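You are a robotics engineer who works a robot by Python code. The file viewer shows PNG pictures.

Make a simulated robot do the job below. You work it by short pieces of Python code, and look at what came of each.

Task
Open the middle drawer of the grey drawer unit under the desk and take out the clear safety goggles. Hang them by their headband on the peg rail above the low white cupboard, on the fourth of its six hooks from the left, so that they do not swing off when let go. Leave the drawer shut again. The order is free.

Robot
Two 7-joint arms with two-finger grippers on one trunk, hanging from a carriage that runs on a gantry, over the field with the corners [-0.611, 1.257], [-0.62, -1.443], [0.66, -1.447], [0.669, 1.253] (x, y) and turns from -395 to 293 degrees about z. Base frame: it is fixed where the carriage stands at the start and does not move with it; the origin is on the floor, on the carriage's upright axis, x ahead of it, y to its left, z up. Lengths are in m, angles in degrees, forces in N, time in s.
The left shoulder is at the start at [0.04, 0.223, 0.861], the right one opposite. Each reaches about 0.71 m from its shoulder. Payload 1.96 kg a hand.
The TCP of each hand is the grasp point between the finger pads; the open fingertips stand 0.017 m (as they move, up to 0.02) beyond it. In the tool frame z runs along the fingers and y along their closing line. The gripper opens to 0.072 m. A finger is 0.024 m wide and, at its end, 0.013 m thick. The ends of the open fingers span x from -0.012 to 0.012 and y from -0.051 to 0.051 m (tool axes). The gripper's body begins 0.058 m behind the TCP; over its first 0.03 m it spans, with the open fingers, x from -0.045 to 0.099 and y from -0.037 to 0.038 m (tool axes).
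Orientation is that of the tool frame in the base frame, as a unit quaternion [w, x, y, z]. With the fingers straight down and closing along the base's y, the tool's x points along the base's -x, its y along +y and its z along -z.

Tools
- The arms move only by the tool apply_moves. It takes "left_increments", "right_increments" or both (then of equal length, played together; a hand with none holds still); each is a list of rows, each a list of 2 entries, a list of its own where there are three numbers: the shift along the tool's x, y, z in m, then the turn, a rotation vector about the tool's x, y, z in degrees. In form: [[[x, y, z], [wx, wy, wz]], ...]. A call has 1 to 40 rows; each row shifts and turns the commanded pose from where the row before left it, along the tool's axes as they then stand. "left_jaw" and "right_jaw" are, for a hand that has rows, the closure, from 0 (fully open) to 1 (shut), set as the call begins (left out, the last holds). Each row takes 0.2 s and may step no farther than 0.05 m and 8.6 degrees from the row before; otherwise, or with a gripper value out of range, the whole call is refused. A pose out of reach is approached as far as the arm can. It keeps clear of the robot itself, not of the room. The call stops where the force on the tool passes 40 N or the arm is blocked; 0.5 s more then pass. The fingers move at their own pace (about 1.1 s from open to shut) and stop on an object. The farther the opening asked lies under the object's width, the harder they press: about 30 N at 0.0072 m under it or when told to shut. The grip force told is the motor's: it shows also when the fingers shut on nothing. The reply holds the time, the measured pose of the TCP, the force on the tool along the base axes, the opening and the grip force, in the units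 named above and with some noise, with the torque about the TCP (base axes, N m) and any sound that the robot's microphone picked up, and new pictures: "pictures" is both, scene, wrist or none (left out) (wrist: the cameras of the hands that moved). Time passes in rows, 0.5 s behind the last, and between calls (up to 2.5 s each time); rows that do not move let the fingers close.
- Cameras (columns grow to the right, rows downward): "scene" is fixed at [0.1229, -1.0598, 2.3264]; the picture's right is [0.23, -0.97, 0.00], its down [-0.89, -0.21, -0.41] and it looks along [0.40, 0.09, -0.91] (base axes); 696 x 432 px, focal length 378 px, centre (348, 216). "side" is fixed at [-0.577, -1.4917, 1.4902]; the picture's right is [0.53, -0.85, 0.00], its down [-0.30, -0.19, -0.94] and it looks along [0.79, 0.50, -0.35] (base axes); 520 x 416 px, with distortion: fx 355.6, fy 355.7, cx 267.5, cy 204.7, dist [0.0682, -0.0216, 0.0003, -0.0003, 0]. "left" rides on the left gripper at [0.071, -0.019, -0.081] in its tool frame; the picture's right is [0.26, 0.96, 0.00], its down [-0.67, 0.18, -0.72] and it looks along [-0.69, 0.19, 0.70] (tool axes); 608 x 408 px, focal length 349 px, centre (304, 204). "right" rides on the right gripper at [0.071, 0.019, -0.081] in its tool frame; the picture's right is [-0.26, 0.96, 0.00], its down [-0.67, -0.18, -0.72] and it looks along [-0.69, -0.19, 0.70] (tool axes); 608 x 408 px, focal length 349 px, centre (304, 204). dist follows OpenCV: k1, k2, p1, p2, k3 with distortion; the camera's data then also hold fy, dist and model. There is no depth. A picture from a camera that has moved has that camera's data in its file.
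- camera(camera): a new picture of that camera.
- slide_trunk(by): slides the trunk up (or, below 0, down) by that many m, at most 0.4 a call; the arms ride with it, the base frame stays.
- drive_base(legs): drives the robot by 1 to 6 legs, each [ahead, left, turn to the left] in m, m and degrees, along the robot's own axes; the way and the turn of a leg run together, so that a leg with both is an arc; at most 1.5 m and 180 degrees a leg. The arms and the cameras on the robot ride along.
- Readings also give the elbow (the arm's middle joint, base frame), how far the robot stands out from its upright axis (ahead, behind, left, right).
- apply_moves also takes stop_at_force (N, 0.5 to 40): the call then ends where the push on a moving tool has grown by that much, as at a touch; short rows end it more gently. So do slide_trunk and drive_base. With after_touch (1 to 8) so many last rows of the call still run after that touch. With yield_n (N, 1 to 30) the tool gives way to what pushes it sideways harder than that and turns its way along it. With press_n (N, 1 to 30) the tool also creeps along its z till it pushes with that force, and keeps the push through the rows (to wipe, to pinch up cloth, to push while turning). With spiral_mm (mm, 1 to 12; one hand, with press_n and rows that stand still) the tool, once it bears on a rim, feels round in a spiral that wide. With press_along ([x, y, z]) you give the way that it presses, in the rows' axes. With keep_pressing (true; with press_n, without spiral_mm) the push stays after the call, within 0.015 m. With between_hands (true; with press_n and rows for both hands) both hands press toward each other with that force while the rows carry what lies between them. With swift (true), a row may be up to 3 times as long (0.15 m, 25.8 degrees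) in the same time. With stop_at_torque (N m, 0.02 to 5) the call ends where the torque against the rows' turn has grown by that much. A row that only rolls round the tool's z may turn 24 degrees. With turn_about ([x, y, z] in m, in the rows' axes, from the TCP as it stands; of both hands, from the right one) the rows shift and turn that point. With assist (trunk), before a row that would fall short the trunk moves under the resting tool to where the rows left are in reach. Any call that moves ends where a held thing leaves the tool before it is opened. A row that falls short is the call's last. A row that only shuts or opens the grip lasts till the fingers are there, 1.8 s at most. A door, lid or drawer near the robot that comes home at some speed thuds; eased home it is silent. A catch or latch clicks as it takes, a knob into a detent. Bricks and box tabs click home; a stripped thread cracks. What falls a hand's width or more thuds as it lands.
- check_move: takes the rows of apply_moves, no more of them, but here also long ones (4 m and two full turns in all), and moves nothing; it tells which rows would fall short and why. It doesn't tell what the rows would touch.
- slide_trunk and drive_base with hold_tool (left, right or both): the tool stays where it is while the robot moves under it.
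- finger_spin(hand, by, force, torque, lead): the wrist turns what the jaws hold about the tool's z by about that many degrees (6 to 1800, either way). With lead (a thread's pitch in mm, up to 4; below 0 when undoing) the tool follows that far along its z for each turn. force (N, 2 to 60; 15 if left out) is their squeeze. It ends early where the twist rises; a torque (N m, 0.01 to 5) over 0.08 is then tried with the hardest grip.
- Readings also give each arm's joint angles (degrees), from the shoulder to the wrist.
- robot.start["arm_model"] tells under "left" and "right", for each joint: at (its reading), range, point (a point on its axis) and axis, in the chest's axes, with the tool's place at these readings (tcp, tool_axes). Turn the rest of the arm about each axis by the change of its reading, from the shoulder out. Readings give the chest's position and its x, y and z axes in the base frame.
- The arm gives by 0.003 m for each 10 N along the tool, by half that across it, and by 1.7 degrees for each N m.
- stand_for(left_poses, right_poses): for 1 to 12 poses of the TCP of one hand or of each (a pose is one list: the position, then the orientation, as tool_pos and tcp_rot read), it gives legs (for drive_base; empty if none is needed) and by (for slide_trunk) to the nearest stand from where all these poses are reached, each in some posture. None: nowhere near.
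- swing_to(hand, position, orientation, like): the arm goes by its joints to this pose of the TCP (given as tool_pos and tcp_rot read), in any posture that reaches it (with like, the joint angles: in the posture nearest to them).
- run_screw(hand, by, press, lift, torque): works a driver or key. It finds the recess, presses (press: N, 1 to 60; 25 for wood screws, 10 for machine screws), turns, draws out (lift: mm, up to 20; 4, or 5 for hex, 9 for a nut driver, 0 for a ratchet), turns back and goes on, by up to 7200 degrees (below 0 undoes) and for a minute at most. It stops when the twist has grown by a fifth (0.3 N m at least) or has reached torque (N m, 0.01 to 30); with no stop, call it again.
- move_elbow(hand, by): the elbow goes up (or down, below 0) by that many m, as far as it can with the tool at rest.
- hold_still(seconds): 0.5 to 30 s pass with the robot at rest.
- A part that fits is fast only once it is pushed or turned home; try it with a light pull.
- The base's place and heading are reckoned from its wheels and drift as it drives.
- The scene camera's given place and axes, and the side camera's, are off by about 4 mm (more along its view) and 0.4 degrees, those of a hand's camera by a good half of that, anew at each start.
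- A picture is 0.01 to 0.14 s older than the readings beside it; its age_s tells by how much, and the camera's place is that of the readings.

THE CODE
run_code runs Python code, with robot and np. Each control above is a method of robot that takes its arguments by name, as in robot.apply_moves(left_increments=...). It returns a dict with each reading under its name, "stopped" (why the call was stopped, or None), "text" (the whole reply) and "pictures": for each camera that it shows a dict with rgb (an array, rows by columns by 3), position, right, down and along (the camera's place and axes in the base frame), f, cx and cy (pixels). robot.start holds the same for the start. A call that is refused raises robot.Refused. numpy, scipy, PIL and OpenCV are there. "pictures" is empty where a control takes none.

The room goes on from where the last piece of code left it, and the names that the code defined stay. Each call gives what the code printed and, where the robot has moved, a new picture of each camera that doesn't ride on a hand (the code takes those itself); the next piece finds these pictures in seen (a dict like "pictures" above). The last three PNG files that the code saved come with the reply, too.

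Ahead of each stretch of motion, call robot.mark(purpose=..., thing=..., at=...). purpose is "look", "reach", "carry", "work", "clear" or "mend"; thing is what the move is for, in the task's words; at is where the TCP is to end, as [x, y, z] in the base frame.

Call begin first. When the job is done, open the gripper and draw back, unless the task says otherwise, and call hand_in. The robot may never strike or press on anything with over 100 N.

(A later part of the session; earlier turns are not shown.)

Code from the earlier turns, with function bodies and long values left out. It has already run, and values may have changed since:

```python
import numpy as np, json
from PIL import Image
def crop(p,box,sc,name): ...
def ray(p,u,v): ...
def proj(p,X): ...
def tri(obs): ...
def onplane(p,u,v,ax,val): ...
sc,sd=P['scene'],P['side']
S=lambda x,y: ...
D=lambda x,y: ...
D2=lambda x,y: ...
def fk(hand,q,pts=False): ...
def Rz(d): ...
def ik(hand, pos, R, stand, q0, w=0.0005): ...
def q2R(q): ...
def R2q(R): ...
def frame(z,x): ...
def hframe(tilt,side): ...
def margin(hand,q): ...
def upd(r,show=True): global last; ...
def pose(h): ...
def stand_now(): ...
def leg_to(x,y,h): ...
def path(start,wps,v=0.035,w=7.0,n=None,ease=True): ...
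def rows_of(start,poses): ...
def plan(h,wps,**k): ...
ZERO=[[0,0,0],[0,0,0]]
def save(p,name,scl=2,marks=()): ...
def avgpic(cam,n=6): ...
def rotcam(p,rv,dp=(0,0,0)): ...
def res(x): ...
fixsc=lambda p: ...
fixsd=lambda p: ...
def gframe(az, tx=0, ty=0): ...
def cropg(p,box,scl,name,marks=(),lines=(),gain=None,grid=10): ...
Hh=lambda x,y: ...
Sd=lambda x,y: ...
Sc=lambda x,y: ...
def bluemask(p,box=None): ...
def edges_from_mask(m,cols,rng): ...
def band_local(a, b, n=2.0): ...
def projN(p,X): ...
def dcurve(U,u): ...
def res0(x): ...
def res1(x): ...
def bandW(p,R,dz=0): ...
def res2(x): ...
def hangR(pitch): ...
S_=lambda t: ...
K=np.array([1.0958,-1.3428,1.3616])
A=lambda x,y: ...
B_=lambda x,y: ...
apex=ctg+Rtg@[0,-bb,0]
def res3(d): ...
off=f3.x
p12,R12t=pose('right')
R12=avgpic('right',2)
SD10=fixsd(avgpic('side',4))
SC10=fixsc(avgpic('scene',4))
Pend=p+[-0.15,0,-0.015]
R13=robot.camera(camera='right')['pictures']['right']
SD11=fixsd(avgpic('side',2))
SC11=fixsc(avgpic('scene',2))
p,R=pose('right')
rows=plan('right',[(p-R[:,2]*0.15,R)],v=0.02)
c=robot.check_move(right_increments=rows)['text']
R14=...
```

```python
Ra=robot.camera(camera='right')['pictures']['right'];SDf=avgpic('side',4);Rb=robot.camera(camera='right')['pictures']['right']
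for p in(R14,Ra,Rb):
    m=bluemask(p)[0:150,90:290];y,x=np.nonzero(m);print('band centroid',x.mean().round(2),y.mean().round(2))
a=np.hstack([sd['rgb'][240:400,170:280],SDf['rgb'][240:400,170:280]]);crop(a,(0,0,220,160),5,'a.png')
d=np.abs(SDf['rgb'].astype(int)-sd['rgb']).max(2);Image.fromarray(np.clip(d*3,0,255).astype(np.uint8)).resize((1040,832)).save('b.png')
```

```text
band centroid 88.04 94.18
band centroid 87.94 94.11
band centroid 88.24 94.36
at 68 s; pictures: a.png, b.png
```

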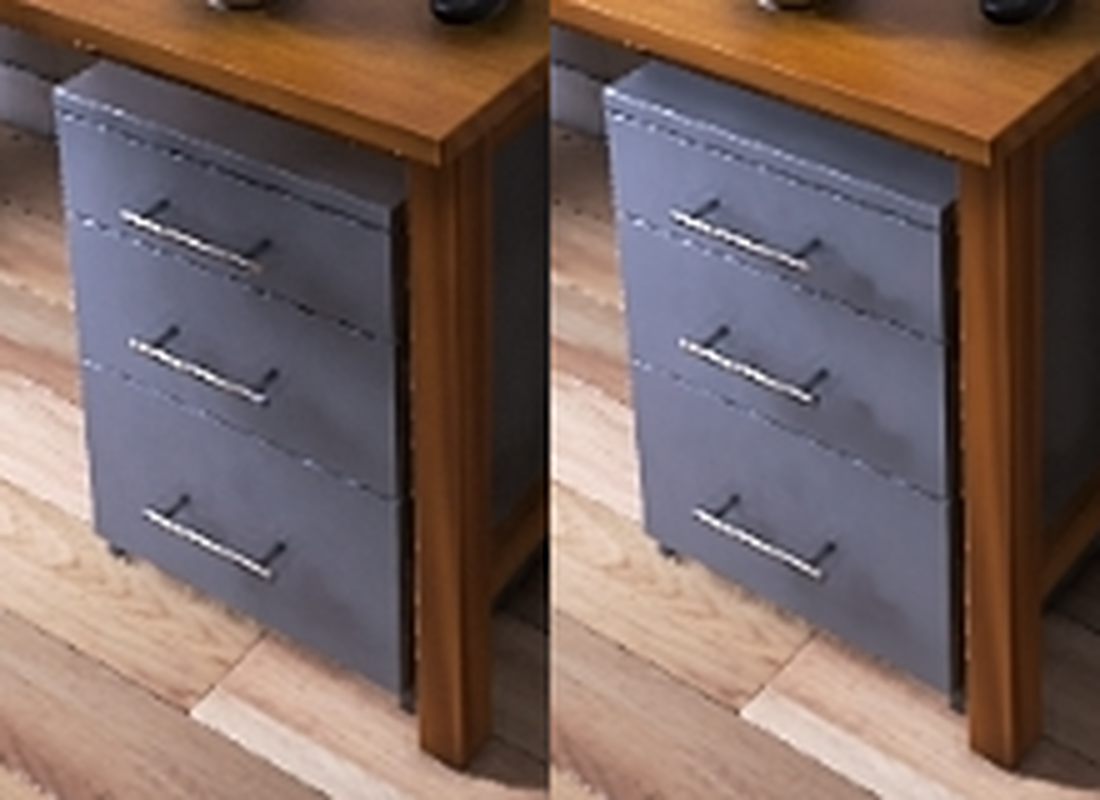

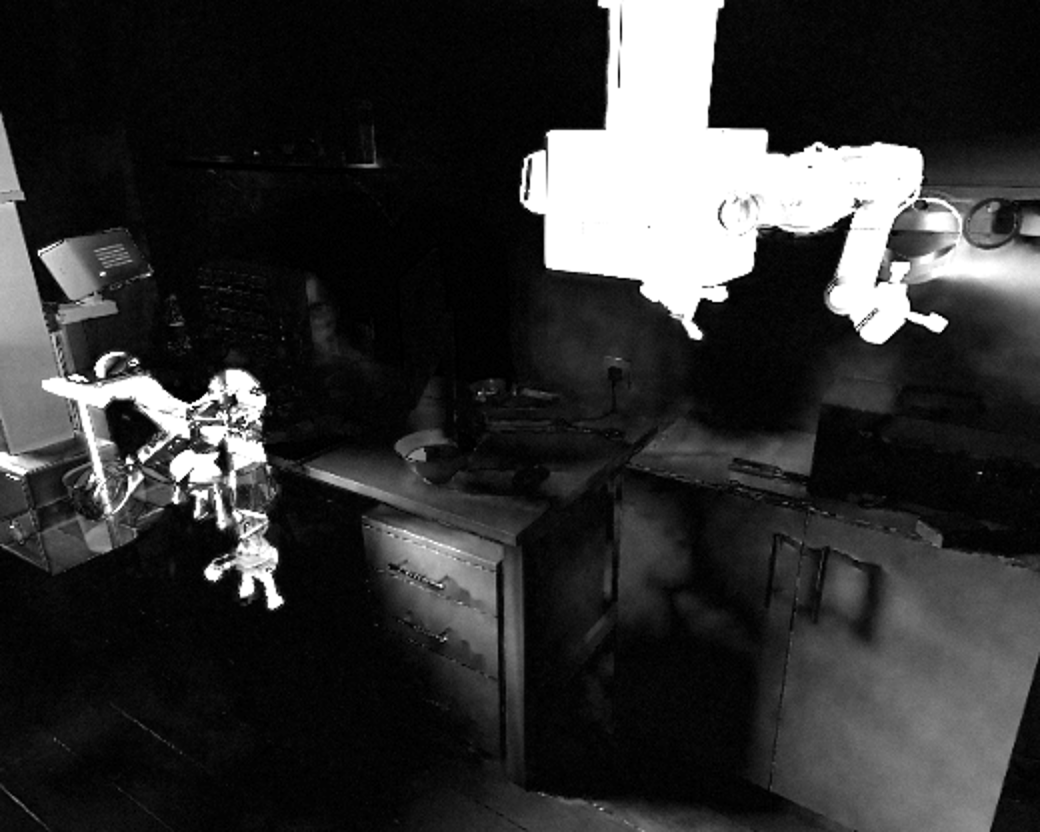

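Request:
hand_in()

```text
Handed in.
```

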